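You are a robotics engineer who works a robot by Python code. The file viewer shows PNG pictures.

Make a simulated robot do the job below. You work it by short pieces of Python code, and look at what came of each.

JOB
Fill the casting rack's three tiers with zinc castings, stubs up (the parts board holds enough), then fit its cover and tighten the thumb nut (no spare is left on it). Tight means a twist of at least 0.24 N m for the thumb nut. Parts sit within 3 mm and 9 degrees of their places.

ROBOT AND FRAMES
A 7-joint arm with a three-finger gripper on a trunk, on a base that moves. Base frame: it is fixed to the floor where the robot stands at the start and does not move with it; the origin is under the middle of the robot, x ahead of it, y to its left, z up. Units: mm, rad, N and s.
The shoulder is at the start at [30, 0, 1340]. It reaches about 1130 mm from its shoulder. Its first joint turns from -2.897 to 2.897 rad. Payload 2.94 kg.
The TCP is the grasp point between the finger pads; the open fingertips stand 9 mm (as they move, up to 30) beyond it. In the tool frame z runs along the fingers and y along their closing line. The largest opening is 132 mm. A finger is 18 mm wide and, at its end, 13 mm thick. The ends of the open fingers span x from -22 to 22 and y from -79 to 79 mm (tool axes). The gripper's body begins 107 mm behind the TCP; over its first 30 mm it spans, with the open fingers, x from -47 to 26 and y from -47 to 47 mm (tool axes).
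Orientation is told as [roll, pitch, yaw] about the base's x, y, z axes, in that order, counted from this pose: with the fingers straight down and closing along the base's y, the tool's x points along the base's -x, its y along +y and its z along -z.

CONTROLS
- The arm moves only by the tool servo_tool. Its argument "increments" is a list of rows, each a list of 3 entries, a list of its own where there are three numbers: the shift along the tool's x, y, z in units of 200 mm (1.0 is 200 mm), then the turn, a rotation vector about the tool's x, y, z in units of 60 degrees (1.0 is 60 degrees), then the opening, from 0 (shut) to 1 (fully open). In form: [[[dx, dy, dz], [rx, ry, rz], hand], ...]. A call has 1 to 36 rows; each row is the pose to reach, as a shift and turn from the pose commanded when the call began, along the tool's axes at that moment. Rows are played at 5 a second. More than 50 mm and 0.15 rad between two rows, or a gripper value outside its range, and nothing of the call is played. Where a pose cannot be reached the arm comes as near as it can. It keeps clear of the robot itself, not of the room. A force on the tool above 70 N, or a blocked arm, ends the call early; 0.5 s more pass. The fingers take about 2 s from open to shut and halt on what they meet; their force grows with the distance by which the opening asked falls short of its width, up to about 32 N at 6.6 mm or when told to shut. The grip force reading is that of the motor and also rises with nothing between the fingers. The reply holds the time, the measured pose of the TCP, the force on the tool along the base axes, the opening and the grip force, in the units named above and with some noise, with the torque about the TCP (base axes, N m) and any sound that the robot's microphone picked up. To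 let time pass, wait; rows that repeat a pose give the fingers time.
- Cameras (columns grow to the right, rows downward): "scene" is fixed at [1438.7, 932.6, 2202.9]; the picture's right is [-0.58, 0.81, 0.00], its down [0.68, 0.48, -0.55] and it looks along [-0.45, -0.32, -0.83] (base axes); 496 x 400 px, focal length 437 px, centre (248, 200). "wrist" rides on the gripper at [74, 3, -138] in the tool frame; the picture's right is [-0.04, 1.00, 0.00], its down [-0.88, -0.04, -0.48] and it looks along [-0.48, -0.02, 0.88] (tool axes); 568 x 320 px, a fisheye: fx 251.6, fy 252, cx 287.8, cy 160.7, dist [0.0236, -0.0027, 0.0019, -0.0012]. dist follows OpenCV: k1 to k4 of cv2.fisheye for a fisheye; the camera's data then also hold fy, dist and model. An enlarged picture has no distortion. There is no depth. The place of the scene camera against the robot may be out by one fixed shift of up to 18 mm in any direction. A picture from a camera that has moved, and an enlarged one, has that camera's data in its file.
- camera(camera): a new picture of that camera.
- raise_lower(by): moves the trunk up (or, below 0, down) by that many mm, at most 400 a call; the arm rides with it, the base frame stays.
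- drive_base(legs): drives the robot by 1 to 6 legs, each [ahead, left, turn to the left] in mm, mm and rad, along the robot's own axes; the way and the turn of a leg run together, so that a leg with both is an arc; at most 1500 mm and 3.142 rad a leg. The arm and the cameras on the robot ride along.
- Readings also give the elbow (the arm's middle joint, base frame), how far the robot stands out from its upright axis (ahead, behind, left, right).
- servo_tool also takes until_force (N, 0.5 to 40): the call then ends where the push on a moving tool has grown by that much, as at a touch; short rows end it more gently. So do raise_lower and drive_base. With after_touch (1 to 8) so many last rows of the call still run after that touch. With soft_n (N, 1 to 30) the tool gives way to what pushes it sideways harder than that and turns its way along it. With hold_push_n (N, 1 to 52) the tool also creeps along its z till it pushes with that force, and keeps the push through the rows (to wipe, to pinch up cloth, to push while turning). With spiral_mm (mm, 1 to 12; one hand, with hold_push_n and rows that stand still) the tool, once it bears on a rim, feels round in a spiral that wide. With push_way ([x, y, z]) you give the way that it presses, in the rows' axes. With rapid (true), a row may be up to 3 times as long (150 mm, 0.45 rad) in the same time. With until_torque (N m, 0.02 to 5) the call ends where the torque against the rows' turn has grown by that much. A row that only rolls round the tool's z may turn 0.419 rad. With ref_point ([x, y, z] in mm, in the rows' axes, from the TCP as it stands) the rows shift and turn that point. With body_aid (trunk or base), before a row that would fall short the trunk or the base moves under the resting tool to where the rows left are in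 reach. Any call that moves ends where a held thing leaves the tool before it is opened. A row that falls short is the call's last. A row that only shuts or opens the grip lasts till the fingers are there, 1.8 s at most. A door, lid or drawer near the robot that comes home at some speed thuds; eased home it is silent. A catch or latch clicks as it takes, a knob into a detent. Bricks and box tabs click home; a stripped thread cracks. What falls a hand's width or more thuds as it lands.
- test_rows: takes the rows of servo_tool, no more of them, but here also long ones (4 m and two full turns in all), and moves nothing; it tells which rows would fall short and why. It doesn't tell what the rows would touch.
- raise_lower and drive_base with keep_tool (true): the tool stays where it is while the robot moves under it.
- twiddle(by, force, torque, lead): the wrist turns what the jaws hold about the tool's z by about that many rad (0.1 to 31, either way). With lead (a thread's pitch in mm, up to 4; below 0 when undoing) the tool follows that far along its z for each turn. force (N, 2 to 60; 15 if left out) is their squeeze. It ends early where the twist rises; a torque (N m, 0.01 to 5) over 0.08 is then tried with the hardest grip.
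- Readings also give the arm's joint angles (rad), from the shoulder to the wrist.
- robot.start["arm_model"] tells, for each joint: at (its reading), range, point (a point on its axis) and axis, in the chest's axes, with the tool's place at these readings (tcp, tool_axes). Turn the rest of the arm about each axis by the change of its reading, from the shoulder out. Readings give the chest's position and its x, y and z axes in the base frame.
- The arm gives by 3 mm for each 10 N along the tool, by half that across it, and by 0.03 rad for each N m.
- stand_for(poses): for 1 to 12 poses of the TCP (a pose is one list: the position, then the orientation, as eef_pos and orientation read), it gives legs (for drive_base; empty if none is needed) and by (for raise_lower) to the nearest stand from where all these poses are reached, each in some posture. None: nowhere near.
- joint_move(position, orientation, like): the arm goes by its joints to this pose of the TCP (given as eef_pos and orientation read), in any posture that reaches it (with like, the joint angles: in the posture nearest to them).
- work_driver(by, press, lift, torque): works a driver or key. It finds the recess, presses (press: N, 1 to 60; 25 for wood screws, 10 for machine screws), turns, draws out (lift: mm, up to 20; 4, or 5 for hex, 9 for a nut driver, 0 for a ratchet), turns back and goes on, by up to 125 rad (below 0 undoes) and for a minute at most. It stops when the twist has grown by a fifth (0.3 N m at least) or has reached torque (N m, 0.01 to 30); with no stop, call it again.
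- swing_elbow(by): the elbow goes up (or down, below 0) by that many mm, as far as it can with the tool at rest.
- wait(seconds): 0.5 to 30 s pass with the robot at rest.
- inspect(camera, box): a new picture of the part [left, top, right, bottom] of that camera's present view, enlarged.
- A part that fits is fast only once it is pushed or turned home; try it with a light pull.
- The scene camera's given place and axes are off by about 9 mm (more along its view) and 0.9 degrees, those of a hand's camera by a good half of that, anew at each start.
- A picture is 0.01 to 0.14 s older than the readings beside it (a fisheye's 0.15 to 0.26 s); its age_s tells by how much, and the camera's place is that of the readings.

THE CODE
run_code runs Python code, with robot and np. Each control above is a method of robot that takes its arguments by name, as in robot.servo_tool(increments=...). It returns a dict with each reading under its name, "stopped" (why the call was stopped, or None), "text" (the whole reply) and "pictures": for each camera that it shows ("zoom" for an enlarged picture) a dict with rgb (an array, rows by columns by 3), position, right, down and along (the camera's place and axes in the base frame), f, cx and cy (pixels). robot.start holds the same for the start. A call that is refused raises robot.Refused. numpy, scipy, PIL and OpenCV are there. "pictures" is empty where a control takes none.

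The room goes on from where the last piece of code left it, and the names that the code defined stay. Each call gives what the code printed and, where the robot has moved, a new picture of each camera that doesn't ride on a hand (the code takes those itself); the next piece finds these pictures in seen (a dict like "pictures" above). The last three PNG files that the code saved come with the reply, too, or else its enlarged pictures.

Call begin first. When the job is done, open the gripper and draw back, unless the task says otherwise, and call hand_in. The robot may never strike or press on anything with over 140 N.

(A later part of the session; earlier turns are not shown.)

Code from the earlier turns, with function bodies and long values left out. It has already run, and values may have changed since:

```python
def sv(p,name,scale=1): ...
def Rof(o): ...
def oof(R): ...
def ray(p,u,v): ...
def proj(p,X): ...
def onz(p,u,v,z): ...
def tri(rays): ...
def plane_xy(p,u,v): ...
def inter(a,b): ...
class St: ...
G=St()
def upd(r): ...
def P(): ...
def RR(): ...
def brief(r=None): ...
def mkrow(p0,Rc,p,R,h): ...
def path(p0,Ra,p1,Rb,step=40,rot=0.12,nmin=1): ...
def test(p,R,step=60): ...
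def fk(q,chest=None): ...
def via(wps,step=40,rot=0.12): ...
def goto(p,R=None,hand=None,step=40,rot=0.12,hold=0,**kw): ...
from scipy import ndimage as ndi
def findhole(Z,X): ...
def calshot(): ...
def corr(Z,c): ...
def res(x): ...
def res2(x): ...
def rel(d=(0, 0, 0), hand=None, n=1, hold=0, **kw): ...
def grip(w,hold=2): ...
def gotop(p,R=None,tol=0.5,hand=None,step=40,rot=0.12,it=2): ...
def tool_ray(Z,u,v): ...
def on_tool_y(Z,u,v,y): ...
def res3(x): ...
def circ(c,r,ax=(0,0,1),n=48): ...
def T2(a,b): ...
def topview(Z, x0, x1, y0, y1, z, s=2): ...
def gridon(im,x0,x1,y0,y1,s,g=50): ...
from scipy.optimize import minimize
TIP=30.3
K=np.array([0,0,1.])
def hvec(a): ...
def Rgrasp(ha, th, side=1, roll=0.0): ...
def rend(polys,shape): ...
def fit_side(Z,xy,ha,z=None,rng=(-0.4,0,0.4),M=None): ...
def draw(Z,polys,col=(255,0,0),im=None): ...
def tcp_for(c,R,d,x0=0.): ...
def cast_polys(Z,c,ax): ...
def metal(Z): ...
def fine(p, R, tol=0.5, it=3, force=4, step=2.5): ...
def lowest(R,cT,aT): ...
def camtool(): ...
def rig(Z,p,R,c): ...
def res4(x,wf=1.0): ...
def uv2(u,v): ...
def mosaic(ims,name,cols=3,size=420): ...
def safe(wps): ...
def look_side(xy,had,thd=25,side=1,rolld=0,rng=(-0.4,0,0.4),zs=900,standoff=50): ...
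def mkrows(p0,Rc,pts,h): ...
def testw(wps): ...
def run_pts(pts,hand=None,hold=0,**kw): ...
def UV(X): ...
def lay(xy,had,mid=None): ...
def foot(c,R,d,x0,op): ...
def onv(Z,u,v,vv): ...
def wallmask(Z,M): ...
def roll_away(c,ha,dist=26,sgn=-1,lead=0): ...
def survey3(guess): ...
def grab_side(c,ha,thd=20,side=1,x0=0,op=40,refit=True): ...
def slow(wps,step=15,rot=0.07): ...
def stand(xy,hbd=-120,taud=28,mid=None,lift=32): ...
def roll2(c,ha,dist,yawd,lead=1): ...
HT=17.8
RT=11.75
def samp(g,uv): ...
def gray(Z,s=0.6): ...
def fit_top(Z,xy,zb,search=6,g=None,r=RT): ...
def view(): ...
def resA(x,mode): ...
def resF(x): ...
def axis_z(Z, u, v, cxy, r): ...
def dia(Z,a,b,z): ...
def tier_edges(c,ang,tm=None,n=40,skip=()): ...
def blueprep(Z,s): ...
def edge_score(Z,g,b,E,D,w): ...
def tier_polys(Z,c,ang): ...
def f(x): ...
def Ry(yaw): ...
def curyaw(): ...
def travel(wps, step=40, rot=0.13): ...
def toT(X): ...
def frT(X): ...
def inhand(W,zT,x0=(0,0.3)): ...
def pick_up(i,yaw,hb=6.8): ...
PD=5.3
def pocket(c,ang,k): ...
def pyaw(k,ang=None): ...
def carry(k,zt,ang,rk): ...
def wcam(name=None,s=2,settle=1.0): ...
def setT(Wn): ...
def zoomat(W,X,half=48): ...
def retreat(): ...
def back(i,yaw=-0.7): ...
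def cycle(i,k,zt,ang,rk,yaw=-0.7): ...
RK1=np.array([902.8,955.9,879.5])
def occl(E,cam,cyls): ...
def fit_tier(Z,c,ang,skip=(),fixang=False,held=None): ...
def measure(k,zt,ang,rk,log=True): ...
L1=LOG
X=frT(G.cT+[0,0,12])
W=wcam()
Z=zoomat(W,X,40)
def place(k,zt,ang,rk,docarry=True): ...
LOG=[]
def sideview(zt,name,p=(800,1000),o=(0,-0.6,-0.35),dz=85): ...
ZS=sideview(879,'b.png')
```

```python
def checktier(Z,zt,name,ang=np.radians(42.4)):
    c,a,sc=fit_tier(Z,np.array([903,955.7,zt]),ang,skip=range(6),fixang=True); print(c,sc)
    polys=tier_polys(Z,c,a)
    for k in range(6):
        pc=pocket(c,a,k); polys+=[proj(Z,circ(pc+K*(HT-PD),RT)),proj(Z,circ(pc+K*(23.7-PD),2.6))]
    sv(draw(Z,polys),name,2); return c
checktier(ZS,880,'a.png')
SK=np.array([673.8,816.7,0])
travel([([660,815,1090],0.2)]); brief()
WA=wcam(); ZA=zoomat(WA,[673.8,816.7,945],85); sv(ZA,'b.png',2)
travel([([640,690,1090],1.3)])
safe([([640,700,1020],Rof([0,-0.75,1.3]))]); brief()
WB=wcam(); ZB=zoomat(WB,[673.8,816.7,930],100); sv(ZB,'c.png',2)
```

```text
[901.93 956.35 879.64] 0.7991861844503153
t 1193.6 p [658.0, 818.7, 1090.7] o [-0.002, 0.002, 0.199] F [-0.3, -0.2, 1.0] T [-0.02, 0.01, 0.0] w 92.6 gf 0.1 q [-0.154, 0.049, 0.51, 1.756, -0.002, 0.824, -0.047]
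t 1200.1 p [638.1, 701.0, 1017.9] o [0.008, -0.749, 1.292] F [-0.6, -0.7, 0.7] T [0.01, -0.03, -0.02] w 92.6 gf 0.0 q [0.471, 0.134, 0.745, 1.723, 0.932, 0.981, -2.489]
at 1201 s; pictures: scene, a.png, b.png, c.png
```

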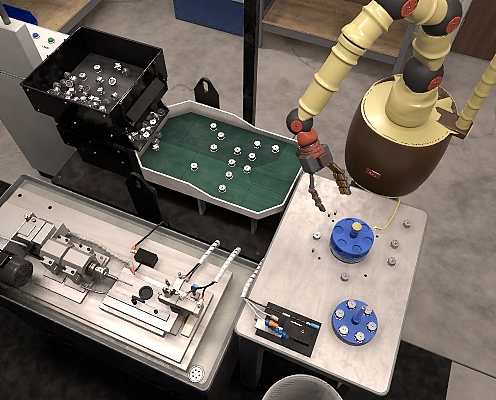

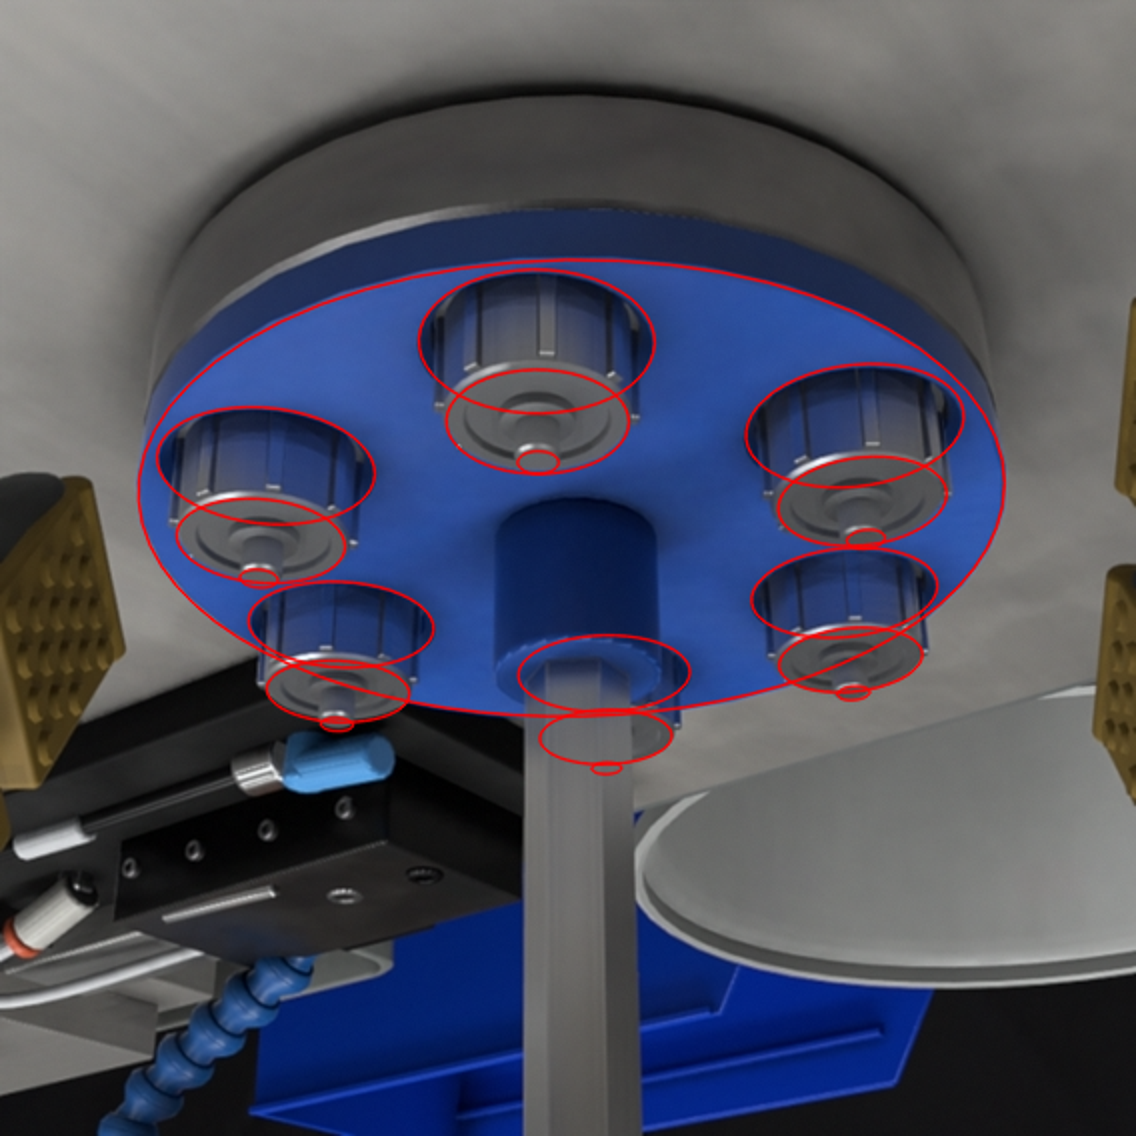

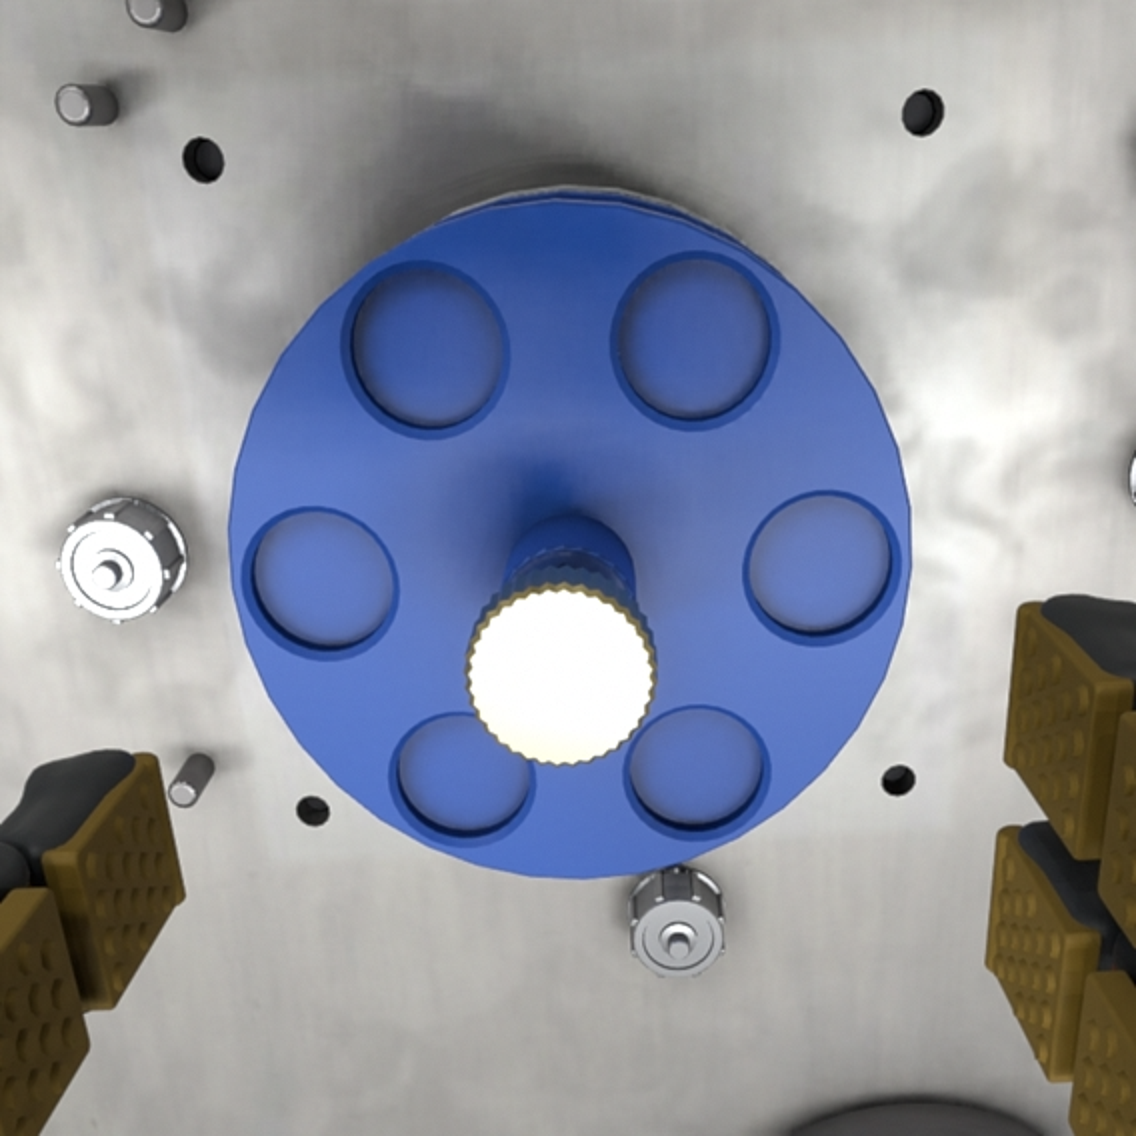

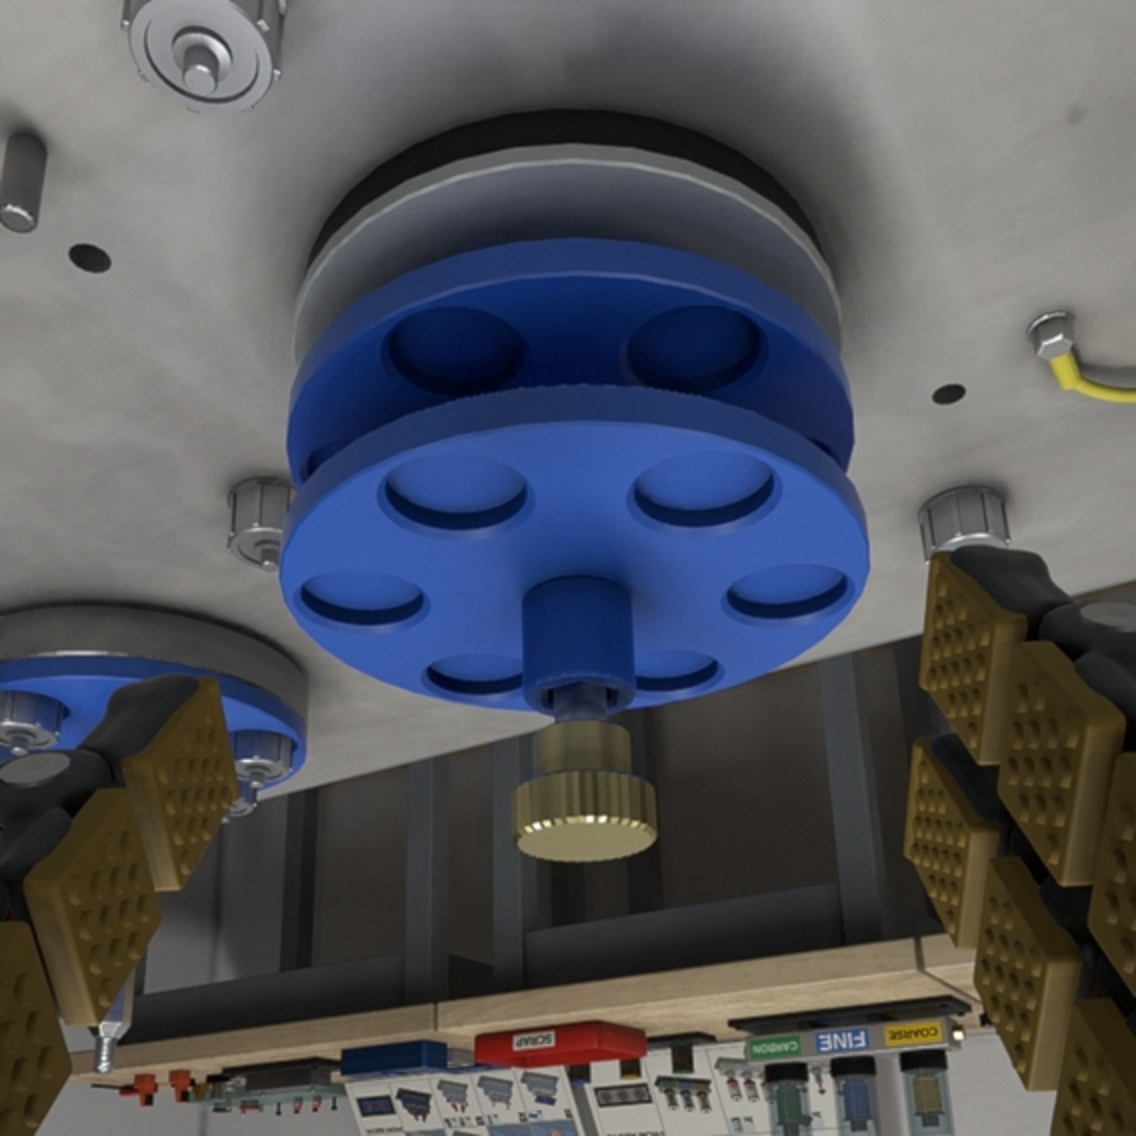

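```python
cA,aA,s1=fit_tier(ZA,np.array([673.8,816.7,928]),np.radians(42.4)); print(cA,np.degrees(aA),s1)
cB,aB,s2=fit_tier(ZB,np.array([673.8,816.7,928]),np.radians(42.4)); print(cB,np.degrees(aB),s2)
X,e=T2((561,675),(586,840)); print('nut top',X,e)
print('nut dia',dia(ZA,(467,675),(656,675),X[2]),'neck',dia(ZB,(533,765),(632,765),X[2]-12),'post',dia(ZB,(556,705),(607,705),X[2]-28))
for n,u,v,r in [('base bottom',580,110,66),('cover bot',580,143,67),('cover top',580,163,67),('t2 bot',580,238,67),('t2 top',580,274,67),('t3 bot',580,385,67),('t3 top',580,421,67),('hub top',580,670,12.7),('neck bot',581,720,9.5),('head bot',584,771,14),('head top',586,820,14)]:
    print(n,axis_z(ZB,u,v,cB[:2],r))
sv(draw(ZA,tier_polys(ZA,cA,aA)),'a.png',1.5)
Zn=zoomat(WB,X-[0,0,18],36); sv(Zn,'b.png',2)
```

```text
[671.89 815.35 926.85] 40.651141839673684 0.8428743192489987
[672.41 813.93 927.46] 40.791358943776736 0.5804731177691544
nut top [671.95 814.89 985.19] [np.float64(0.7209606435762508), np.float64(0.7209606435761953)]
nut dia 30.404252440474433 neck 20.867151985255134 post 11.17105061054607
base bottom 853.0554811375372
cover bot 862.6710047603289
cover top 867.7264348359689
t2 bot 886.082209775616
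t2 top 894.5703388861575
t3 bot 919.520187496082
t3 top 927.2391140901851
hub top 951.2397216283786
neck bot 961.5530340703106
head bot 974.8869680797661
head top 985.606459746888
at 1201 s; pictures: a.png, b.png
```

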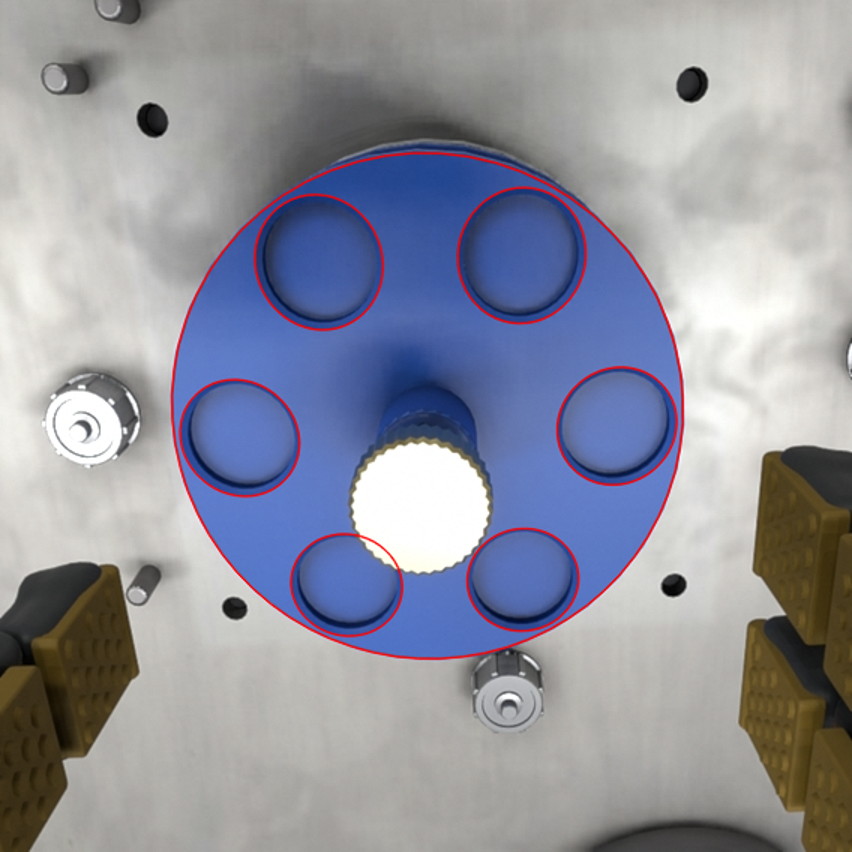

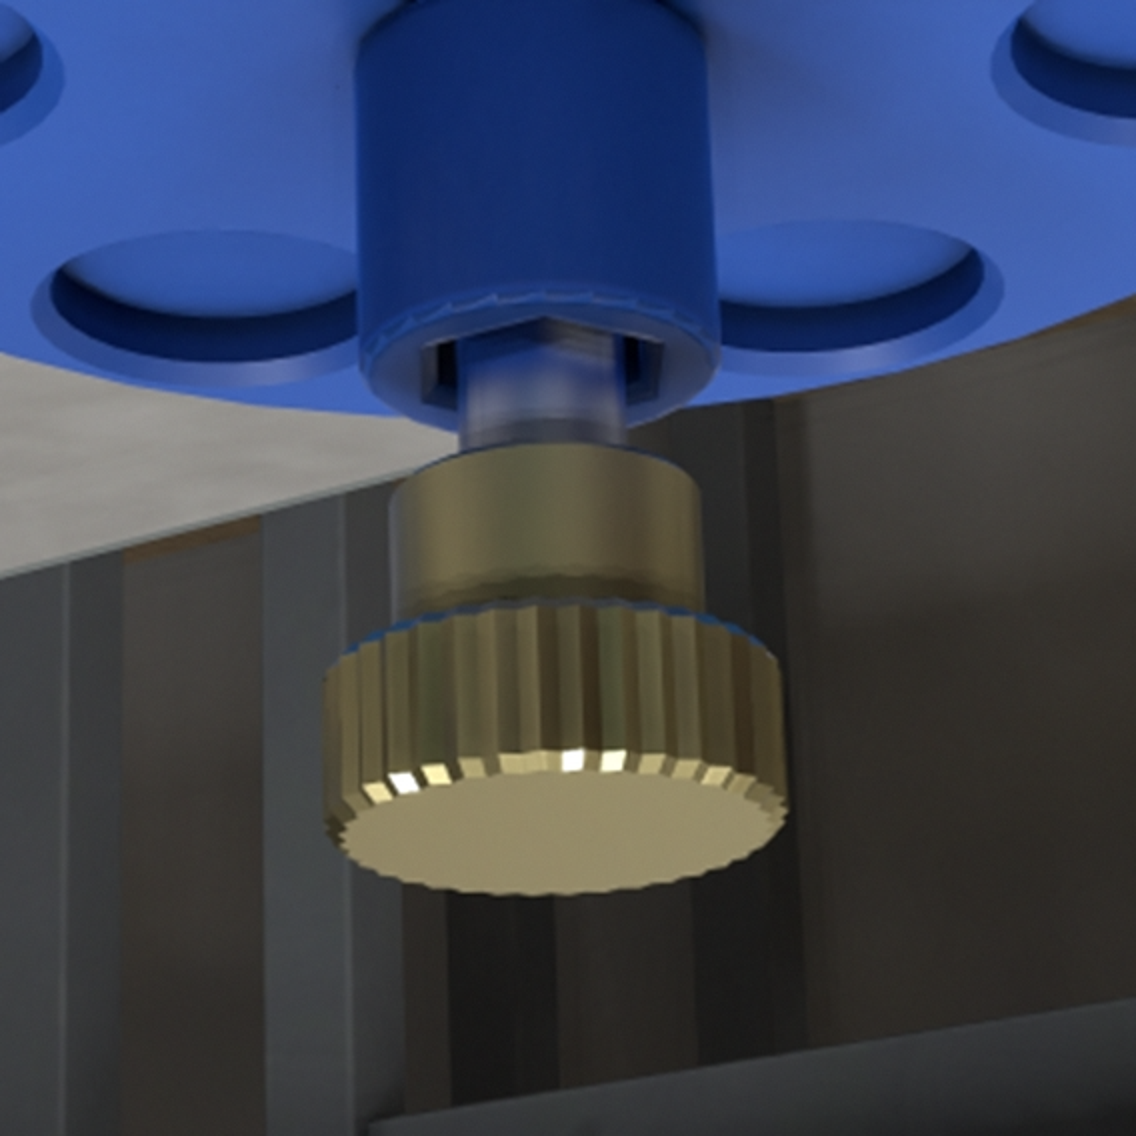

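```python
def gred(Z,s=0.8): return ndi.gaussian_filter(np.log(Z['rgb'][...,0].astype(np.float32)+8),s)
def fit_nut(Z,xy,ztop,search=4,r=14.4): return fit_top(Z,xy,ztop-HT,search,g=gred(Z),r=r)
LOG=[]
safe([([640,700,1080],Ry(1.3))])
G.hand=46/132
travel([([672,815,1060],0.0)]); gotop([672,815,1030],Ry(0))
W=wcam(); Z=zoomat(W,[672,815,960],85); ct,at,s1=fit_tier(Z,np.array([672,815,927.]),np.radians(40.7)); print(ct,np.degrees(at),s1)
zt=ct[2]+58.3
Z=zoomat(W,[672,815,zt],44); cn,sc=fit_nut(Z,ct,zt); print(cn,sc,G.off); LOG.append(draw(Z,[proj(Z,circ(cn,14.4))]))
ok=fine(np.array([cn[0],cn[1],zt-13+TIP])+G.off,Ry(0),force=3,step=3); brief()
W=wcam(); Z=zoomat(W,[672,815,960],85); ct,at,s1=fit_tier(Z,ct,at); zt=ct[2]+58.3
Z=zoomat(W,cn,44); cn,sc=fit_nut(Z,ct,zt); print(toT(ct),toT(cn),sc); LOG.append(draw(Z,[proj(Z,circ(cn,14.4))]))
mosaic(LOG,'a.png',2,650)
```

```text
[670.76 814.98 927.78] 40.714234860523696 0.7064473728197918
[671.08 814.57 986.08] 0.45859044790267944 [2.02 0.17 0.51]
t 1213.6 p [672.3, 815.7, 1005.2] o [-0.005, 0.005, 0.003] F [0.6, -0.1, 0.3] T [-0.01, -0.01, 0.01] w 46.5 gf 0.1 q [-0.143, 0.176, 0.576, 1.719, -0.005, 0.672, 0.143]
[ 0.01  0.78 76.9 ] [ 1.8   0.13 18.61] 0.3418492376804352
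at 1215 s; pictures: scene, a.png
```

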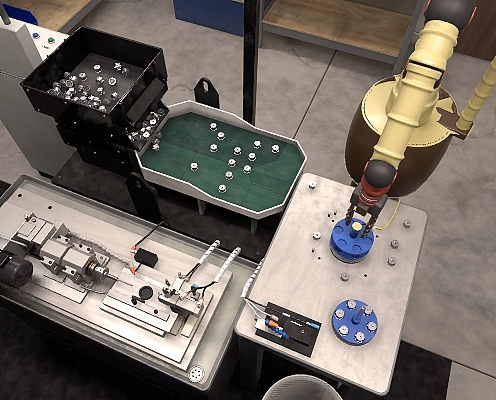

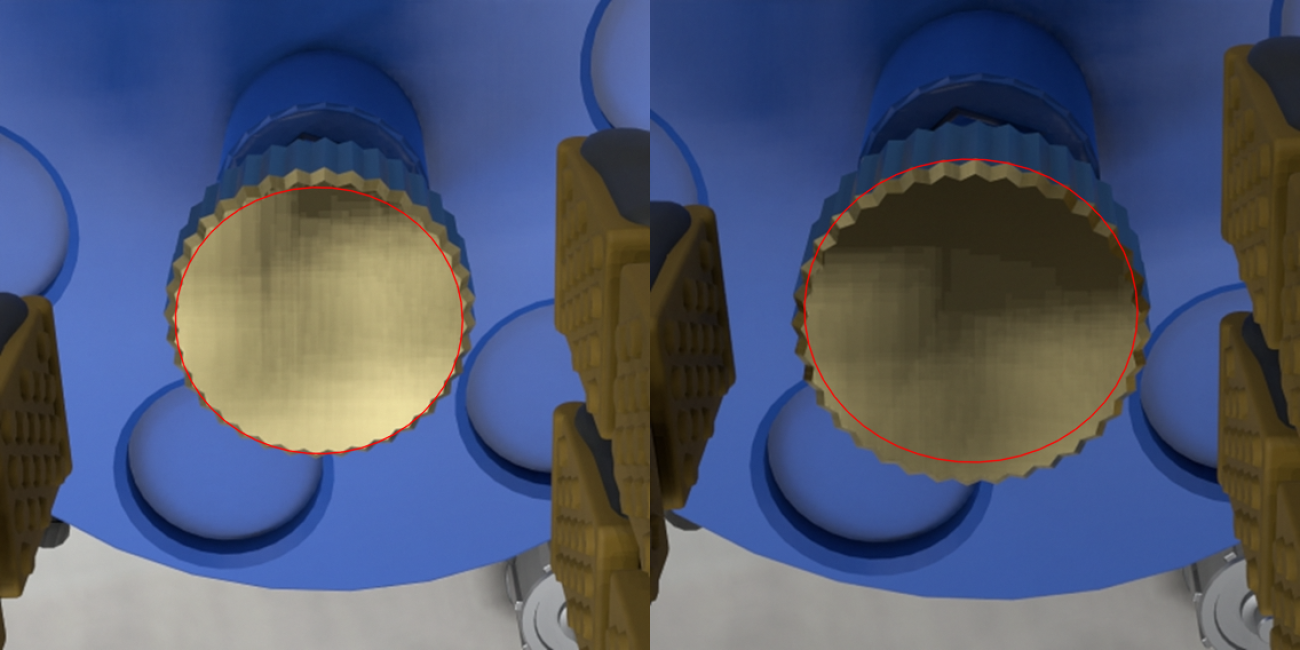

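```python
def gbrass(Z,s=1.5):
    im=Z['rgb'].astype(np.float32); return ndi.gaussian_filter(4*np.clip((im[...,0]-im[...,2])/(im.sum(2)+10),-0.08,0.08)*3,s)
def fit_nut(Z,xy,ztop,search=4,r=15.0): return fit_top(Z,xy,ztop-HT-0.6,search,g=gbrass(Z),r=r)
LOG=[]
cn,sc=fit_nut(Z,ct,zt); print(toT(cn),sc); LOG.append(draw(Z,[proj(Z,circ(cn,15))]))
rel([0,0,-2],n=2,hold=1)
grip(35,1); grip(25,3); brief()
r=rel([0,0,10],n=10,until_force=5); brief()
W=wcam(); Z=zoomat(W,frT([0,0,30]),55); LOG.append(Z['rgb'])
mosaic(LOG,'a.png',2,650)
```

```text
[ 0.42  0.09 19.2 ] 0.8552452325820923
t 1218.0 p [672.8, 813.5, 1003.3] o [-0.004, 0.003, 0.001] F [-1.5, -1.5, 1.3] T [-0.08, 0.08, 0.0] w 31.3 gf 24.8 q [-0.143, 0.18, 0.578, 1.717, -0.005, 0.667, 0.141]
t 1220.4 p [670.4, 814.1, 1014.4] o [-0.002, 0.001, 0.001] F [-0.6, 0.2, -1.1] T [0.01, -0.02, -0.01] w 31.3 gf 24.6 q [-0.141, 0.161, 0.569, 1.728, -0.003, 0.681, 0.138]
at 1221 s; pictures: scene, a.png
```

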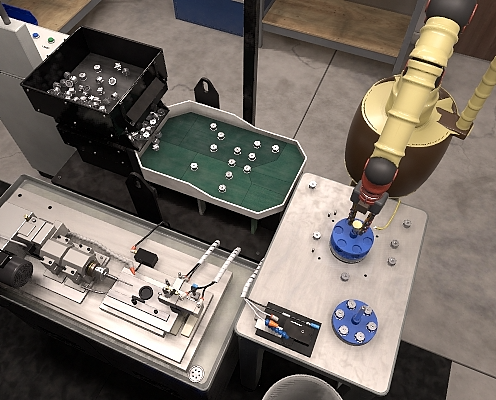

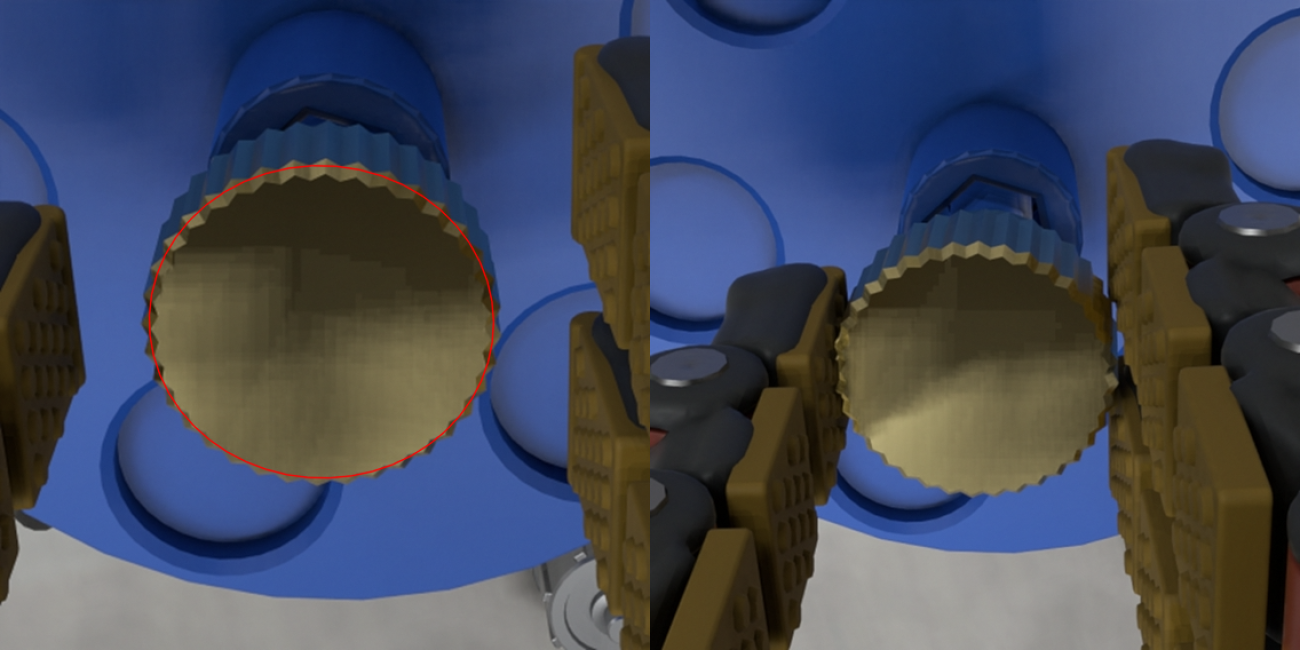

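```python
LOG=[]
r=rel([0,0,24],n=12,until_force=5); brief()
assert not r.get('stopped')
W=wcam(); Z=zoomat(W,frT([0,0,30]),55); LOG.append(Z['rgb'])
NUT=np.array([835.,725.,0])
travel([([672,815,1050],0),([NUT[0],NUT[1],1040],0),([NUT[0],NUT[1],915],0)],step=25)
gotop([NUT[0],NUT[1],900],Ry(0))
r=rel([0,0,-16],n=16,until_force=2.5); brief()
assert r.get('stopped')
NUTZ=P()[2]
grip(44,3)
W=wcam(); Z=zoomat(W,frT([0,0,30]),55); LOG.append(Z['rgb'])
rel([0,0,30],n=4); goto([NUT[0],NUT[1],1040],Ry(0))
travel([([660,815,1030],0.2)])
W=wcam(); Z=zoomat(W,[672,815,950],40); LOG.append(Z['rgb'])
mosaic(LOG,'a.png',3,460)
```

```text
t 1224.2 p [673.2, 815.7, 1035.7] o [-0.002, 0.001, 0.001] F [0.4, -0.7, -1.4] T [0.0, 0.0, -0.01] w 31.3 gf 24.6 q [-0.143, 0.136, 0.546, 1.726, -0.003, 0.73, 0.14]
STOPPED: stopped in row 12: the force on the tool changed by as much as was asked; the commanded pose now lies on the row's line, as far along as the tool got
t 1234.1 p [835.7, 725.4, 889.8] o [-0.005, 0.001, 0.0] F [-0.5, 0.1, -0.9] T [-0.01, 0.0, 0.04] w 31.3 gf 24.4 q [0.021, 0.675, 0.49, 1.244, -0.007, 0.726, -0.021]
OFF by 3.0675723300356093 clock: 1239.6
eef_pos: [832.9, 726.0, 1042.0]
orientation: [-0.003, -0.002, 0.001]
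force: [-0.1, 0.4, 0.5]
wrist_torque: [0.01, 0.0, -0.01]
grip_width: 44.3
gripper_force: 0.2
joint angles: [0.023, 0.
at 1242 s; pictures: scene, a.png
```

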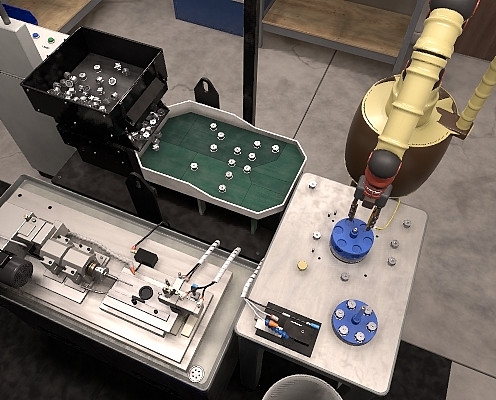

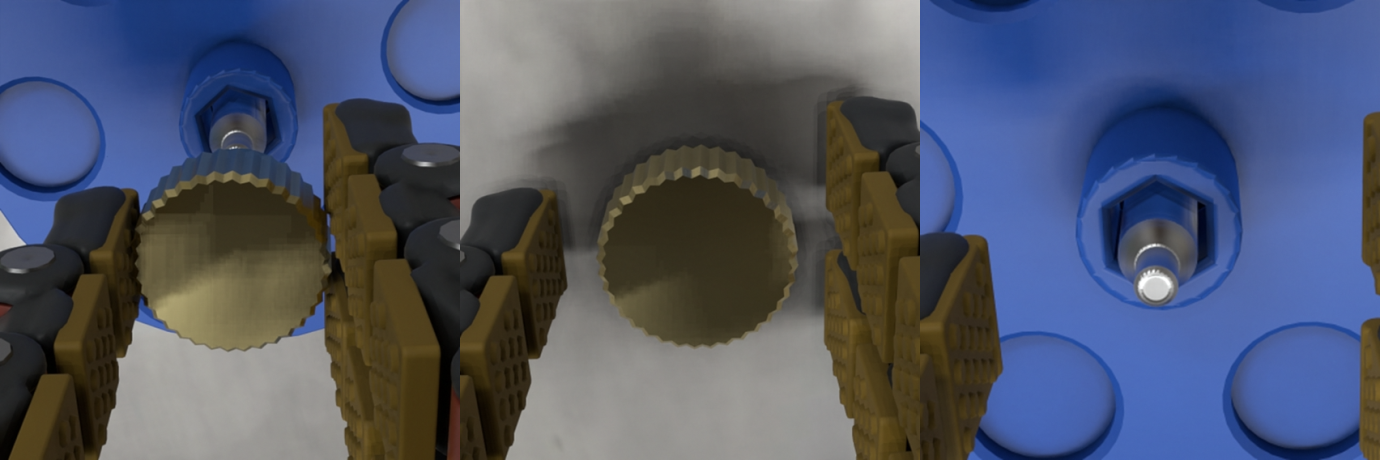

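```python
def see_tier(c,ang,half=115,**kw):
    W=wcam(); Z=zoomat(W,c,half); c,a,sc=fit_tier(Z,np.array(c,float),ang,**kw); G.last=draw(Z,tier_polys(Z,c,a)); print('  tier',c,round(np.degrees(a),2),round(sc,2),'T',toT(c),'off',G.off); return c,a,sc
def grab_tier(zt,yaw):
    G.hand=42/132; R=Ry(yaw)
    travel([([672,815,1030],yaw)]); gotop([672,815,zt+TIP+52],R,tol=1,it=1)
    c,a,sc=see_tier([672,815,zt],np.radians(41),100); assert sc>0.45
    if not fine(c+K*(TIP+8)+G.off,R,force=3,step=3,tol=0.8,it=2): raise RuntimeError('touch')
    for j in range(3):
        c,a,sc=see_tier(c,a); t=toT(c)-[0,0.3,TIP+3.5]
        if np.linalg.norm(t[:2])<0.5 and abs(t[2])<1.2: break
        rel(G.Rt@t,n=2,hold=1,until_force=3)
    LOG.append(G.last)
    grip(31,1); grip(18,4); brief()
    r=rel([0,0,8],n=8,hold=2,soft_n=2); brief()
    c,a,sc=see_tier(c+[0,0,8],a); LOG.append(G.last)
    G.tT=toT(c); G.aRel=a-np.arctan2(-G.Rt[1,0],-G.Rt[0,0])
    return c,a
LOG=[]
c,a=grab_tier(927.3,0.2)
mosaic(LOG,'a.png',2,700)
```

```text
tier [671.12 815.39 927.53] 40.67 0.64 T [-0.65  0.03 81.77] off [1.44 0.02 0.3 ]
  tier [671.22 814.52 925.51] 40.69 0.59 T [ 1.31  0.23 39.61] off [1.13 0.54 2.38]
  tier [671.21 812.61 926.26] 40.71 0.58 T [-1.47 -0.02 33.48] off [1.5  3.68 1.36]
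  tier [671.69 814.07 926.64] 40.63 0.59 T [ 0.11  0.13 33.87] off [0.53 1.16 0.09]
t 1257.9 p [672.6, 815.1, 960.8] o [0.002, -0.001, 0.2] F [1.1, 0.3, 1.3] T [0.03, 0.01, -0.04] w 24.6 gf 30.8 q [-0.141, 0.225, 0.628, 1.7, 0.005, 0.583, -0.066]
t 1260.2 p [671.9, 815.2, 969.3] o [-0.001, 0.001, 0.199] F [-0.4, 0.2, -1.5] T [0.01, 0.0, -0.03] w 24.6 gf 30.3 q [-0.141, 0.213, 0.621, 1.703, 0.002, 0.599, -0.063]
  tier [670.8  814.83 935.59] 40.88 0.6 T [ 0.72  0.44 34.06] off [ 0.36  0.67 -0.55]
at 1261 s; pictures: scene, a.png
```

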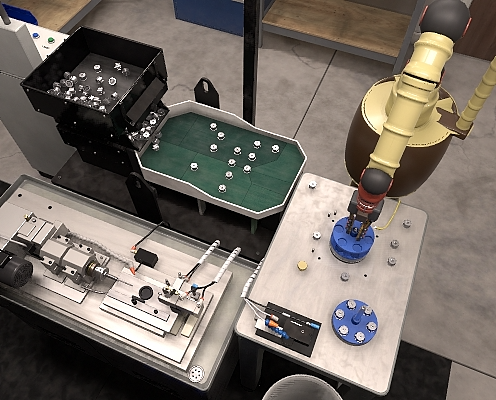

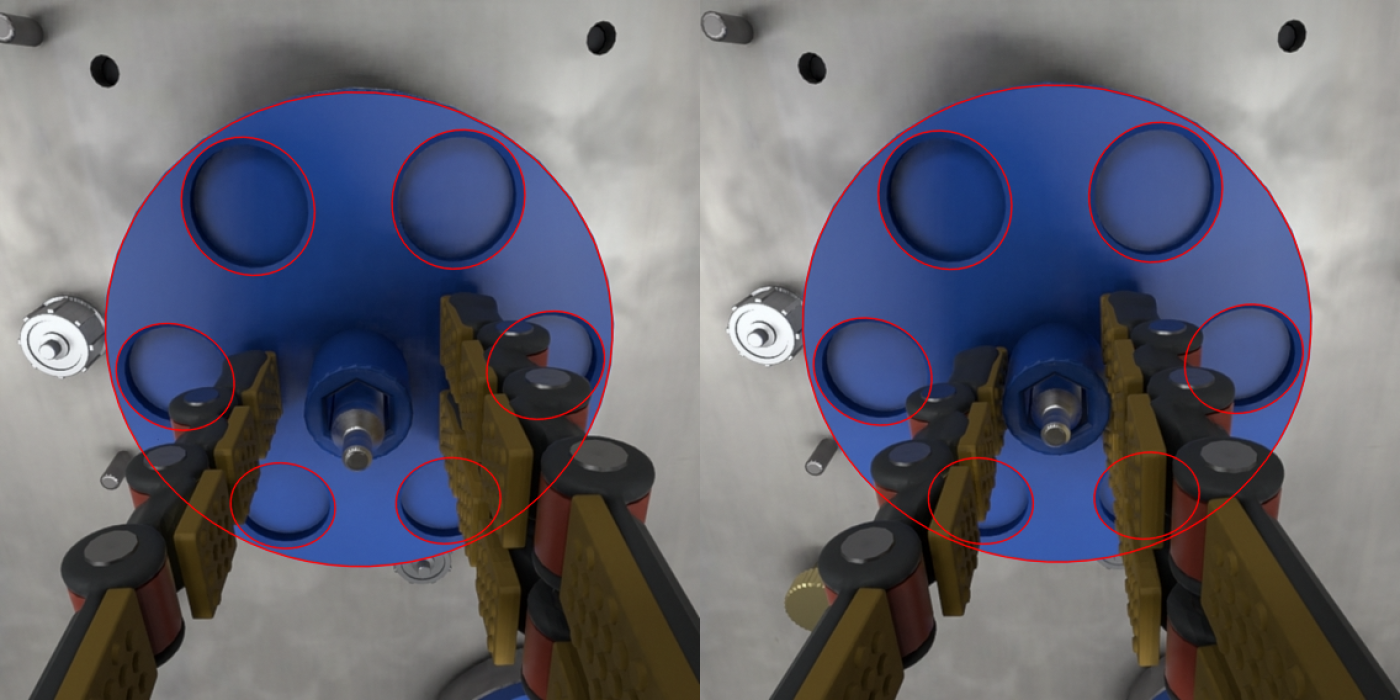

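```python
def lift_off(z):
    p=P(); n=int((z-p[2])/5)+1
    r=rel([0,0,z-p[2]],n=n,hold=1,soft_n=2); brief()
    if r.get('stopped'): raise RuntimeError('stop')
def over_post(zbot=1016):
    yaw=np.radians(42.4)-G.aRel; R=Ry(yaw); print('yaw',yaw)
    zb=G.tT[2]+G.thick
    p=np.array([903.2,955.3,zbot+zb])-R@[G.tT[0],G.tT[1],0]
    travel([([P()[0],P()[1],1085],curyaw()),([p[0],p[1],1085],yaw)],step=25)
    gotop(p+[0,0,6],R); gotop(p,R,tol=0.4,it=3); brief()
    return R,p
G.thick=8
lift_off(1040)
R,p=over_post()
c,a,sc=see_tier(frT(G.tT)*0+P()+R@G.tT,np.radians(42.4))
r=rel([0,0,-20],n=14,until_force=3); brief(); print('bottom at',P()[2]-G.tT[2]-8)
sv(G.last,'a.png',1.5)
```

```text
t 1264.6 p [671.1, 815.0, 1039.7] o [-0.001, 0.001, 0.199] F [-0.5, 0.3, -1.7] T [-0.03, -0.02, 0.02] w 24.6 gf 30.4 q [-0.141, 0.124, 0.557, 1.723, 0.002, 0.735, -0.061]
yaw 0.2256690125562022
t 1272.5 p [904.9, 955.6, 1056.9] o [-0.001, 0.001, 0.225] F [0.1, -0.3, -1.9] T [0.0, -0.03, -0.02] w 24.6 gf 30.9 q [-0.283, 0.768, 0.264, 0.955, -0.002, 1.15, 0.056]
  tier [ 903.34  955.58 1023.24] 42.33 0.59 T [ 0.75  0.47 33.89] off [ 0.77  0.31 -0.03]
t 1276.9 p [904.8, 954.1, 1038.6] o [-0.001, 0.001, 0.225] F [-0.9, 1.1, -1.6] T [0.02, 0.0, 0.01] w 24.6 gf 30.8 q [-0.281, 0.778, 0.276, 0.958, -0.002, 1.121, 0.054]
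bottom at 996.5399317563422
at 1277 s; pictures: scene, a.png
```

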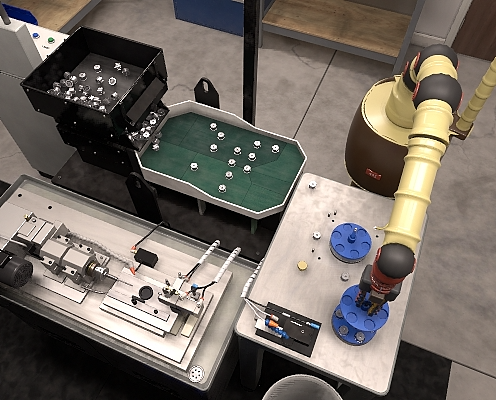

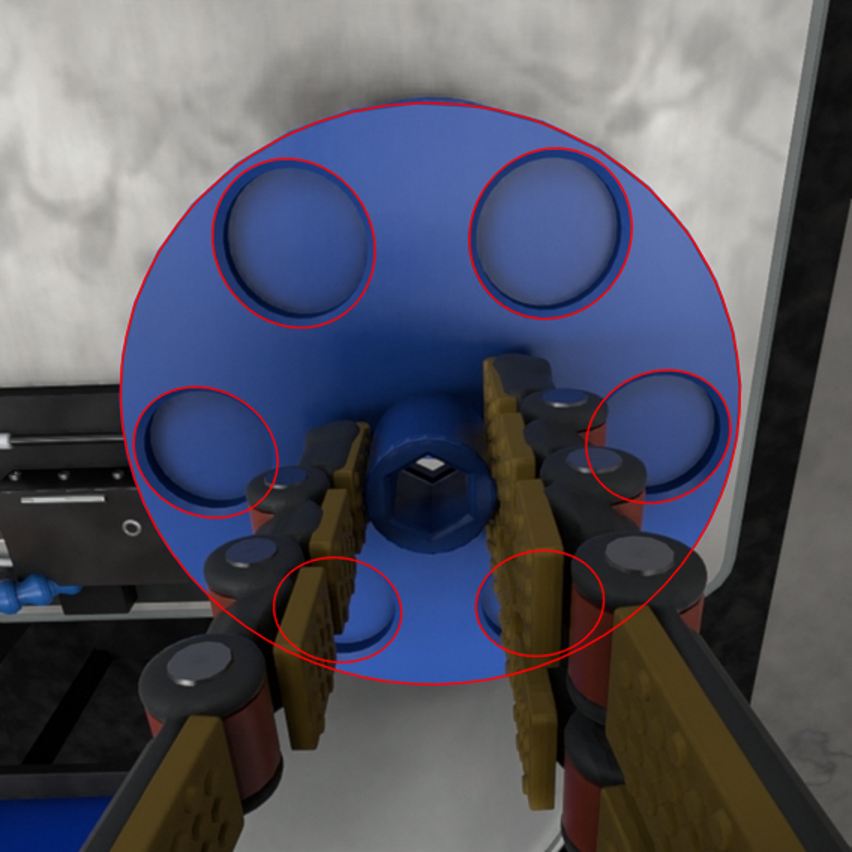

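```python
LOG=[]
W=wcam(); Z=zoomat(W,frT([0.7,0.45,15]),30)
ax=lambda z: frT([0.7,0.45,0])*[1,1,0]+K*z
LOG.append(draw(Z,[proj(Z,circ(ax(1006),4))]))
r=rel([0,0,-16],n=16,hold=1,until_force=6,soft_n=2); brief(); print('bottom at',P()[2]-G.tT[2]-8); print(r['text'][-300:])
W=wcam(); Z=zoomat(W,frT([0.7,0.45,15]),30); LOG.append(draw(Z,[proj(Z,circ(ax(1006),4))]))
mosaic(LOG,'a.png',2,600)
```

```text
t 1281.4 p [904.8, 954.6, 1023.5] o [-0.001, 0.001, 0.227] F [1.0, -1.9, -0.5] T [-0.03, 0.0, 0.02] w 24.6 gf 31.0 q [-0.281, 0.789, 0.286, 0.962, -0.002, 1.096, 0.054]
bottom at 981.4399317563423
a turn about the tool's z of: [2.967, -2.967]
trunk travel left (down, up): [-283.0, 257.0]
robot x, y, heading: [130.2, 744.1, -0.004]
stands out: [828.0, 286.0, 276.0, 270.0]
chest position: [140.2, 746.2, 1218.4]
chest axes: [[1.0, -0.0032, -0.0067], [0.0032, 1.0, -0.0026], [0.0068, 0.0025, 1.0]]
at 1282 s; pictures: scene, a.png
```

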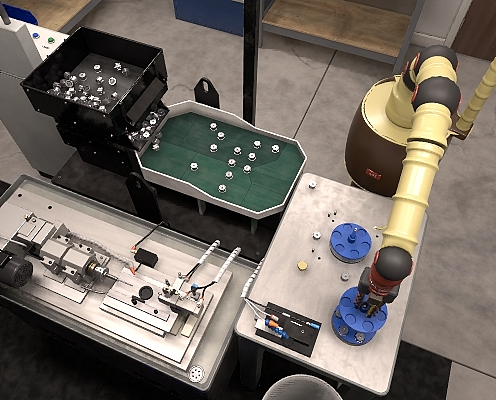

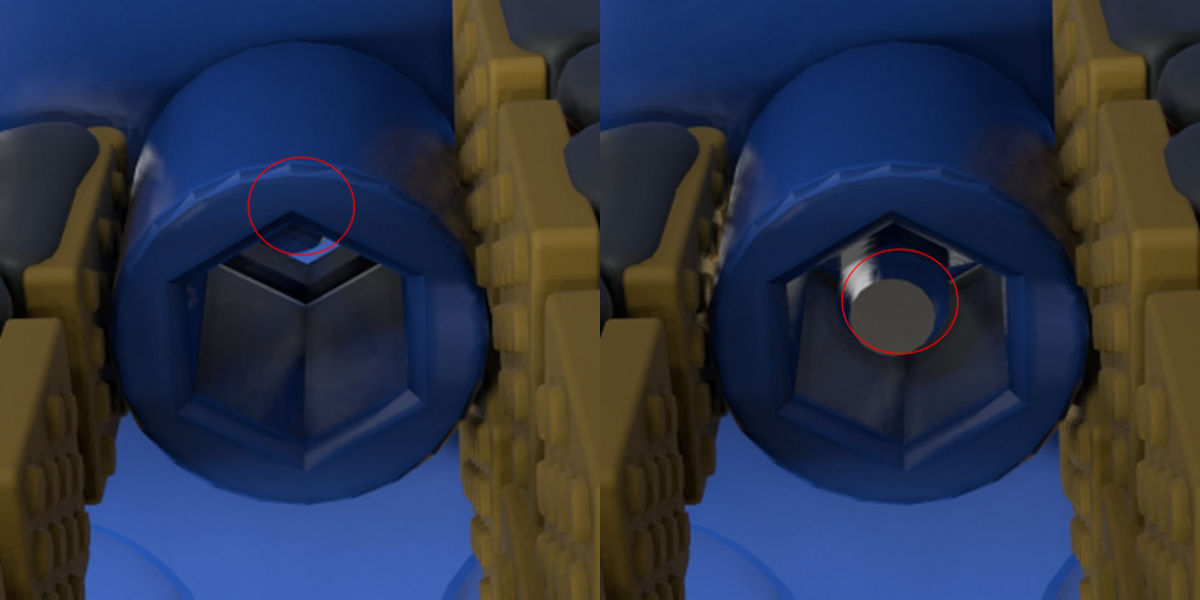

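```python
LOG=[]
r=rel([0,0,-66],n=22,hold=1,until_force=8,soft_n=2); brief(); print('bottom at',P()[2]-G.tT[2]-8)
if not r.get('stopped'):
    r=rel([0,0,-17],n=17,hold=1,until_force=6,soft_n=2); brief(); print('bottom at',P()[2]-G.tT[2]-8)
c,a,sc=see_tier(P()+RR()@G.tT,np.radians(42.4)); LOG.append(G.last)
Zs=robot.inspect(camera='scene',box=[320,285,395,355])['pictures']['zoom']; LOG.append(Zs['rgb'])
mosaic(LOG,'a.png',2,650)
```

```text
t 1287.2 p [906.3, 955.0, 957.1] o [-0.001, 0.001, 0.225] F [-0.4, -2.1, -1.5] T [0.02, -0.05, 0.0] w 24.6 gf 31.3 q [-0.281, 0.855, 0.321, 0.951, -0.002, 1.009, 0.056]
bottom at 915.0399317563423
STOPPED: stopped in row 14: the force on the tool changed by as much as was asked; the commanded pose now lies on the row's line, as far along as the tool got
t 1290.4 p [904.1, 954.2, 947.3] o [0.0, 0.001, 0.225] F [0.4, 0.3, 1.1] T [0.05, -0.02, 0.0] w 24.6 gf 30.6 q [-0.279, 0.862, 0.326, 0.949, 0.0, 0.995, 0.052]
bottom at 905.2399317563422
  tier [903.22 955.19 912.86] 42.3 0.59 T [ 0.72  0.48 33.9 ] off [ 0.11 -0.67  0.54]
at 1291 s; pictures: scene, a.png
```

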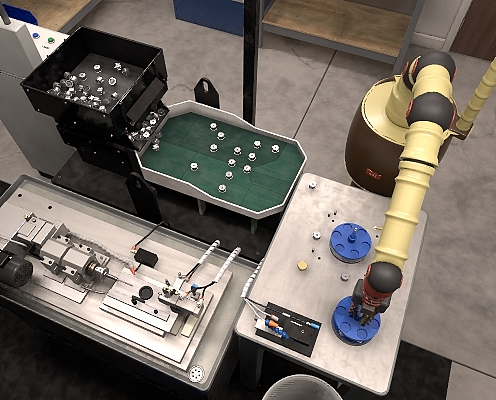

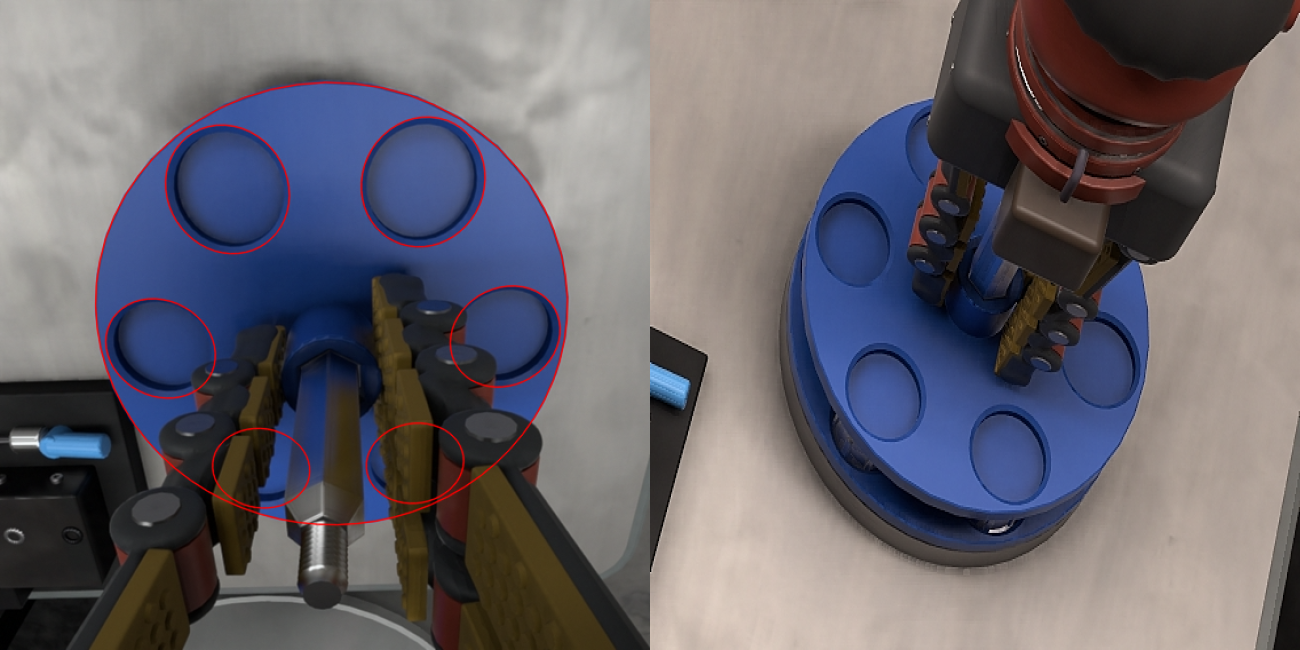

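```python
grip(40,3); retreat()
c,a,sc=see_tier([903.2,955.3,912.5],np.radians(42.4),85); ANG2=a
RK2=np.array([903.5,955.3,0]); LOG=[]
cycle(17,0,911.5,ANG2,RK2)
cycle(15,1,911.5,ANG2,RK2)
cycle(14,2,911.5,ANG2,RK2)
mosaic(LOG,'a.png',3,400)
```

```text
tier [903.9  954.31 915.04] 42.28 0.76 T [ -0.21   0.92 145.52] off [0.46 0.14 0.64]
== casting 17 pocket 0
top [683.51 137.73 813.5 ] 0.87 off [ 0.82  0.22 -0.31]
STOPPED: stopped in row 7: the force on the tool changed by as much as was asked; the commanded pose now lies on the row's line, as far along as the tool got
floor 825.3 before close [-0.32  0.29 18.88]
held 27.1 27.1 24.1 h 7.4 [-0.66  0.32 19.88] 0.91
  tier [903.26 955.14 913.15] 42.17 0.61 err [-1.29  1.62 -7.4 ]
  tier [903.66 956.65 911.65] 42.32 0.57 err [ 1.1  -0.14 -1.75]
  tier [903.28 954.64 911.73] 42.14 0.59 err [-0.33 -0.19 -1.72]
  F [0.2, 0.0, 2.2]
  tier [904.18 955.96 911.71] 40.98 0.58 err [ 0.14 -0.81  5.55]
== casting 15 pocket 1
top [562.86 142.4  813.5 ] 0.85 off [0.75 0.28 0.69]
STOPPED: stopped in row 8: the force on the tool changed by as much as was asked; the commanded pose now lies on the row's line, as far along as the tool got
floor 825.4 before close [-1.49  0.   18.9 ]
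held 27.4 27.4 24.4 h 7.8 [-1.61  0.03 20.3 ] 0.88
  tier [903.05 955.51 911.36] 42.23 0.63 err [-1.14  1.71 -7.58]
  tier [902.5  955.88 912.45] 42.25 0.6 err [-0.13  0.38 -2.27]
  F [-2.0, -0.2, 3.3]
  tier [902.5  955.11 913.28] 41.09 0.55 err [-0.18  0.77  6.7 ]
OFF by 3.12729915422242 clock: 1397.2
eef_pos: [896.6, 1002.1, 1062.5]
orientation: [0.004, -0.009, -0.567]
force: [-0.8, 1.3, -0.2]
wrist_torque: [-0.02, 0.0, -0.04]
grip_width: 34.0
gripper_force: 0.0
joint angles: [-0.344
== casting 14 pocket 2
top [490.82 127.68 813.5 ] 0.84 off [ 2.93 -2.3  -0.55]
STOPPED: stopped in row 6: the force on the tool changed by as much as was asked; the commanded pose now lies on the row's line, as far along as the tool got
floor 824.8 before close [ 1.38  0.05 18.7 ]
held 27.1 27.1 24.3 h 7.0 [ 0.79  0.23 19.5 ] 0.86
  tier [903.45 952.61 912.68] 41.83 0.54 err [ 0.39 -0.19 -6.22]
  tier [903.45 953.26 912.08] 41.86 0.54 err [ 0.3  -0.69 -2.45]
  tier [902.87 954.4  912.9 ] 41.73 0.56 err [-0.77 -0.32 -2.17]
  tier [902.99 954.16 912.49] 41.89 0.54 err [-0.46 -0.2  -3.05]
  F [-0.8, -0.7, 4.0]
  tier [903.02 954.61 913.11] 41.59 0.49 err [0.45 0.6  6.18]
at 1451 s; pictures: scene, a.png
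```

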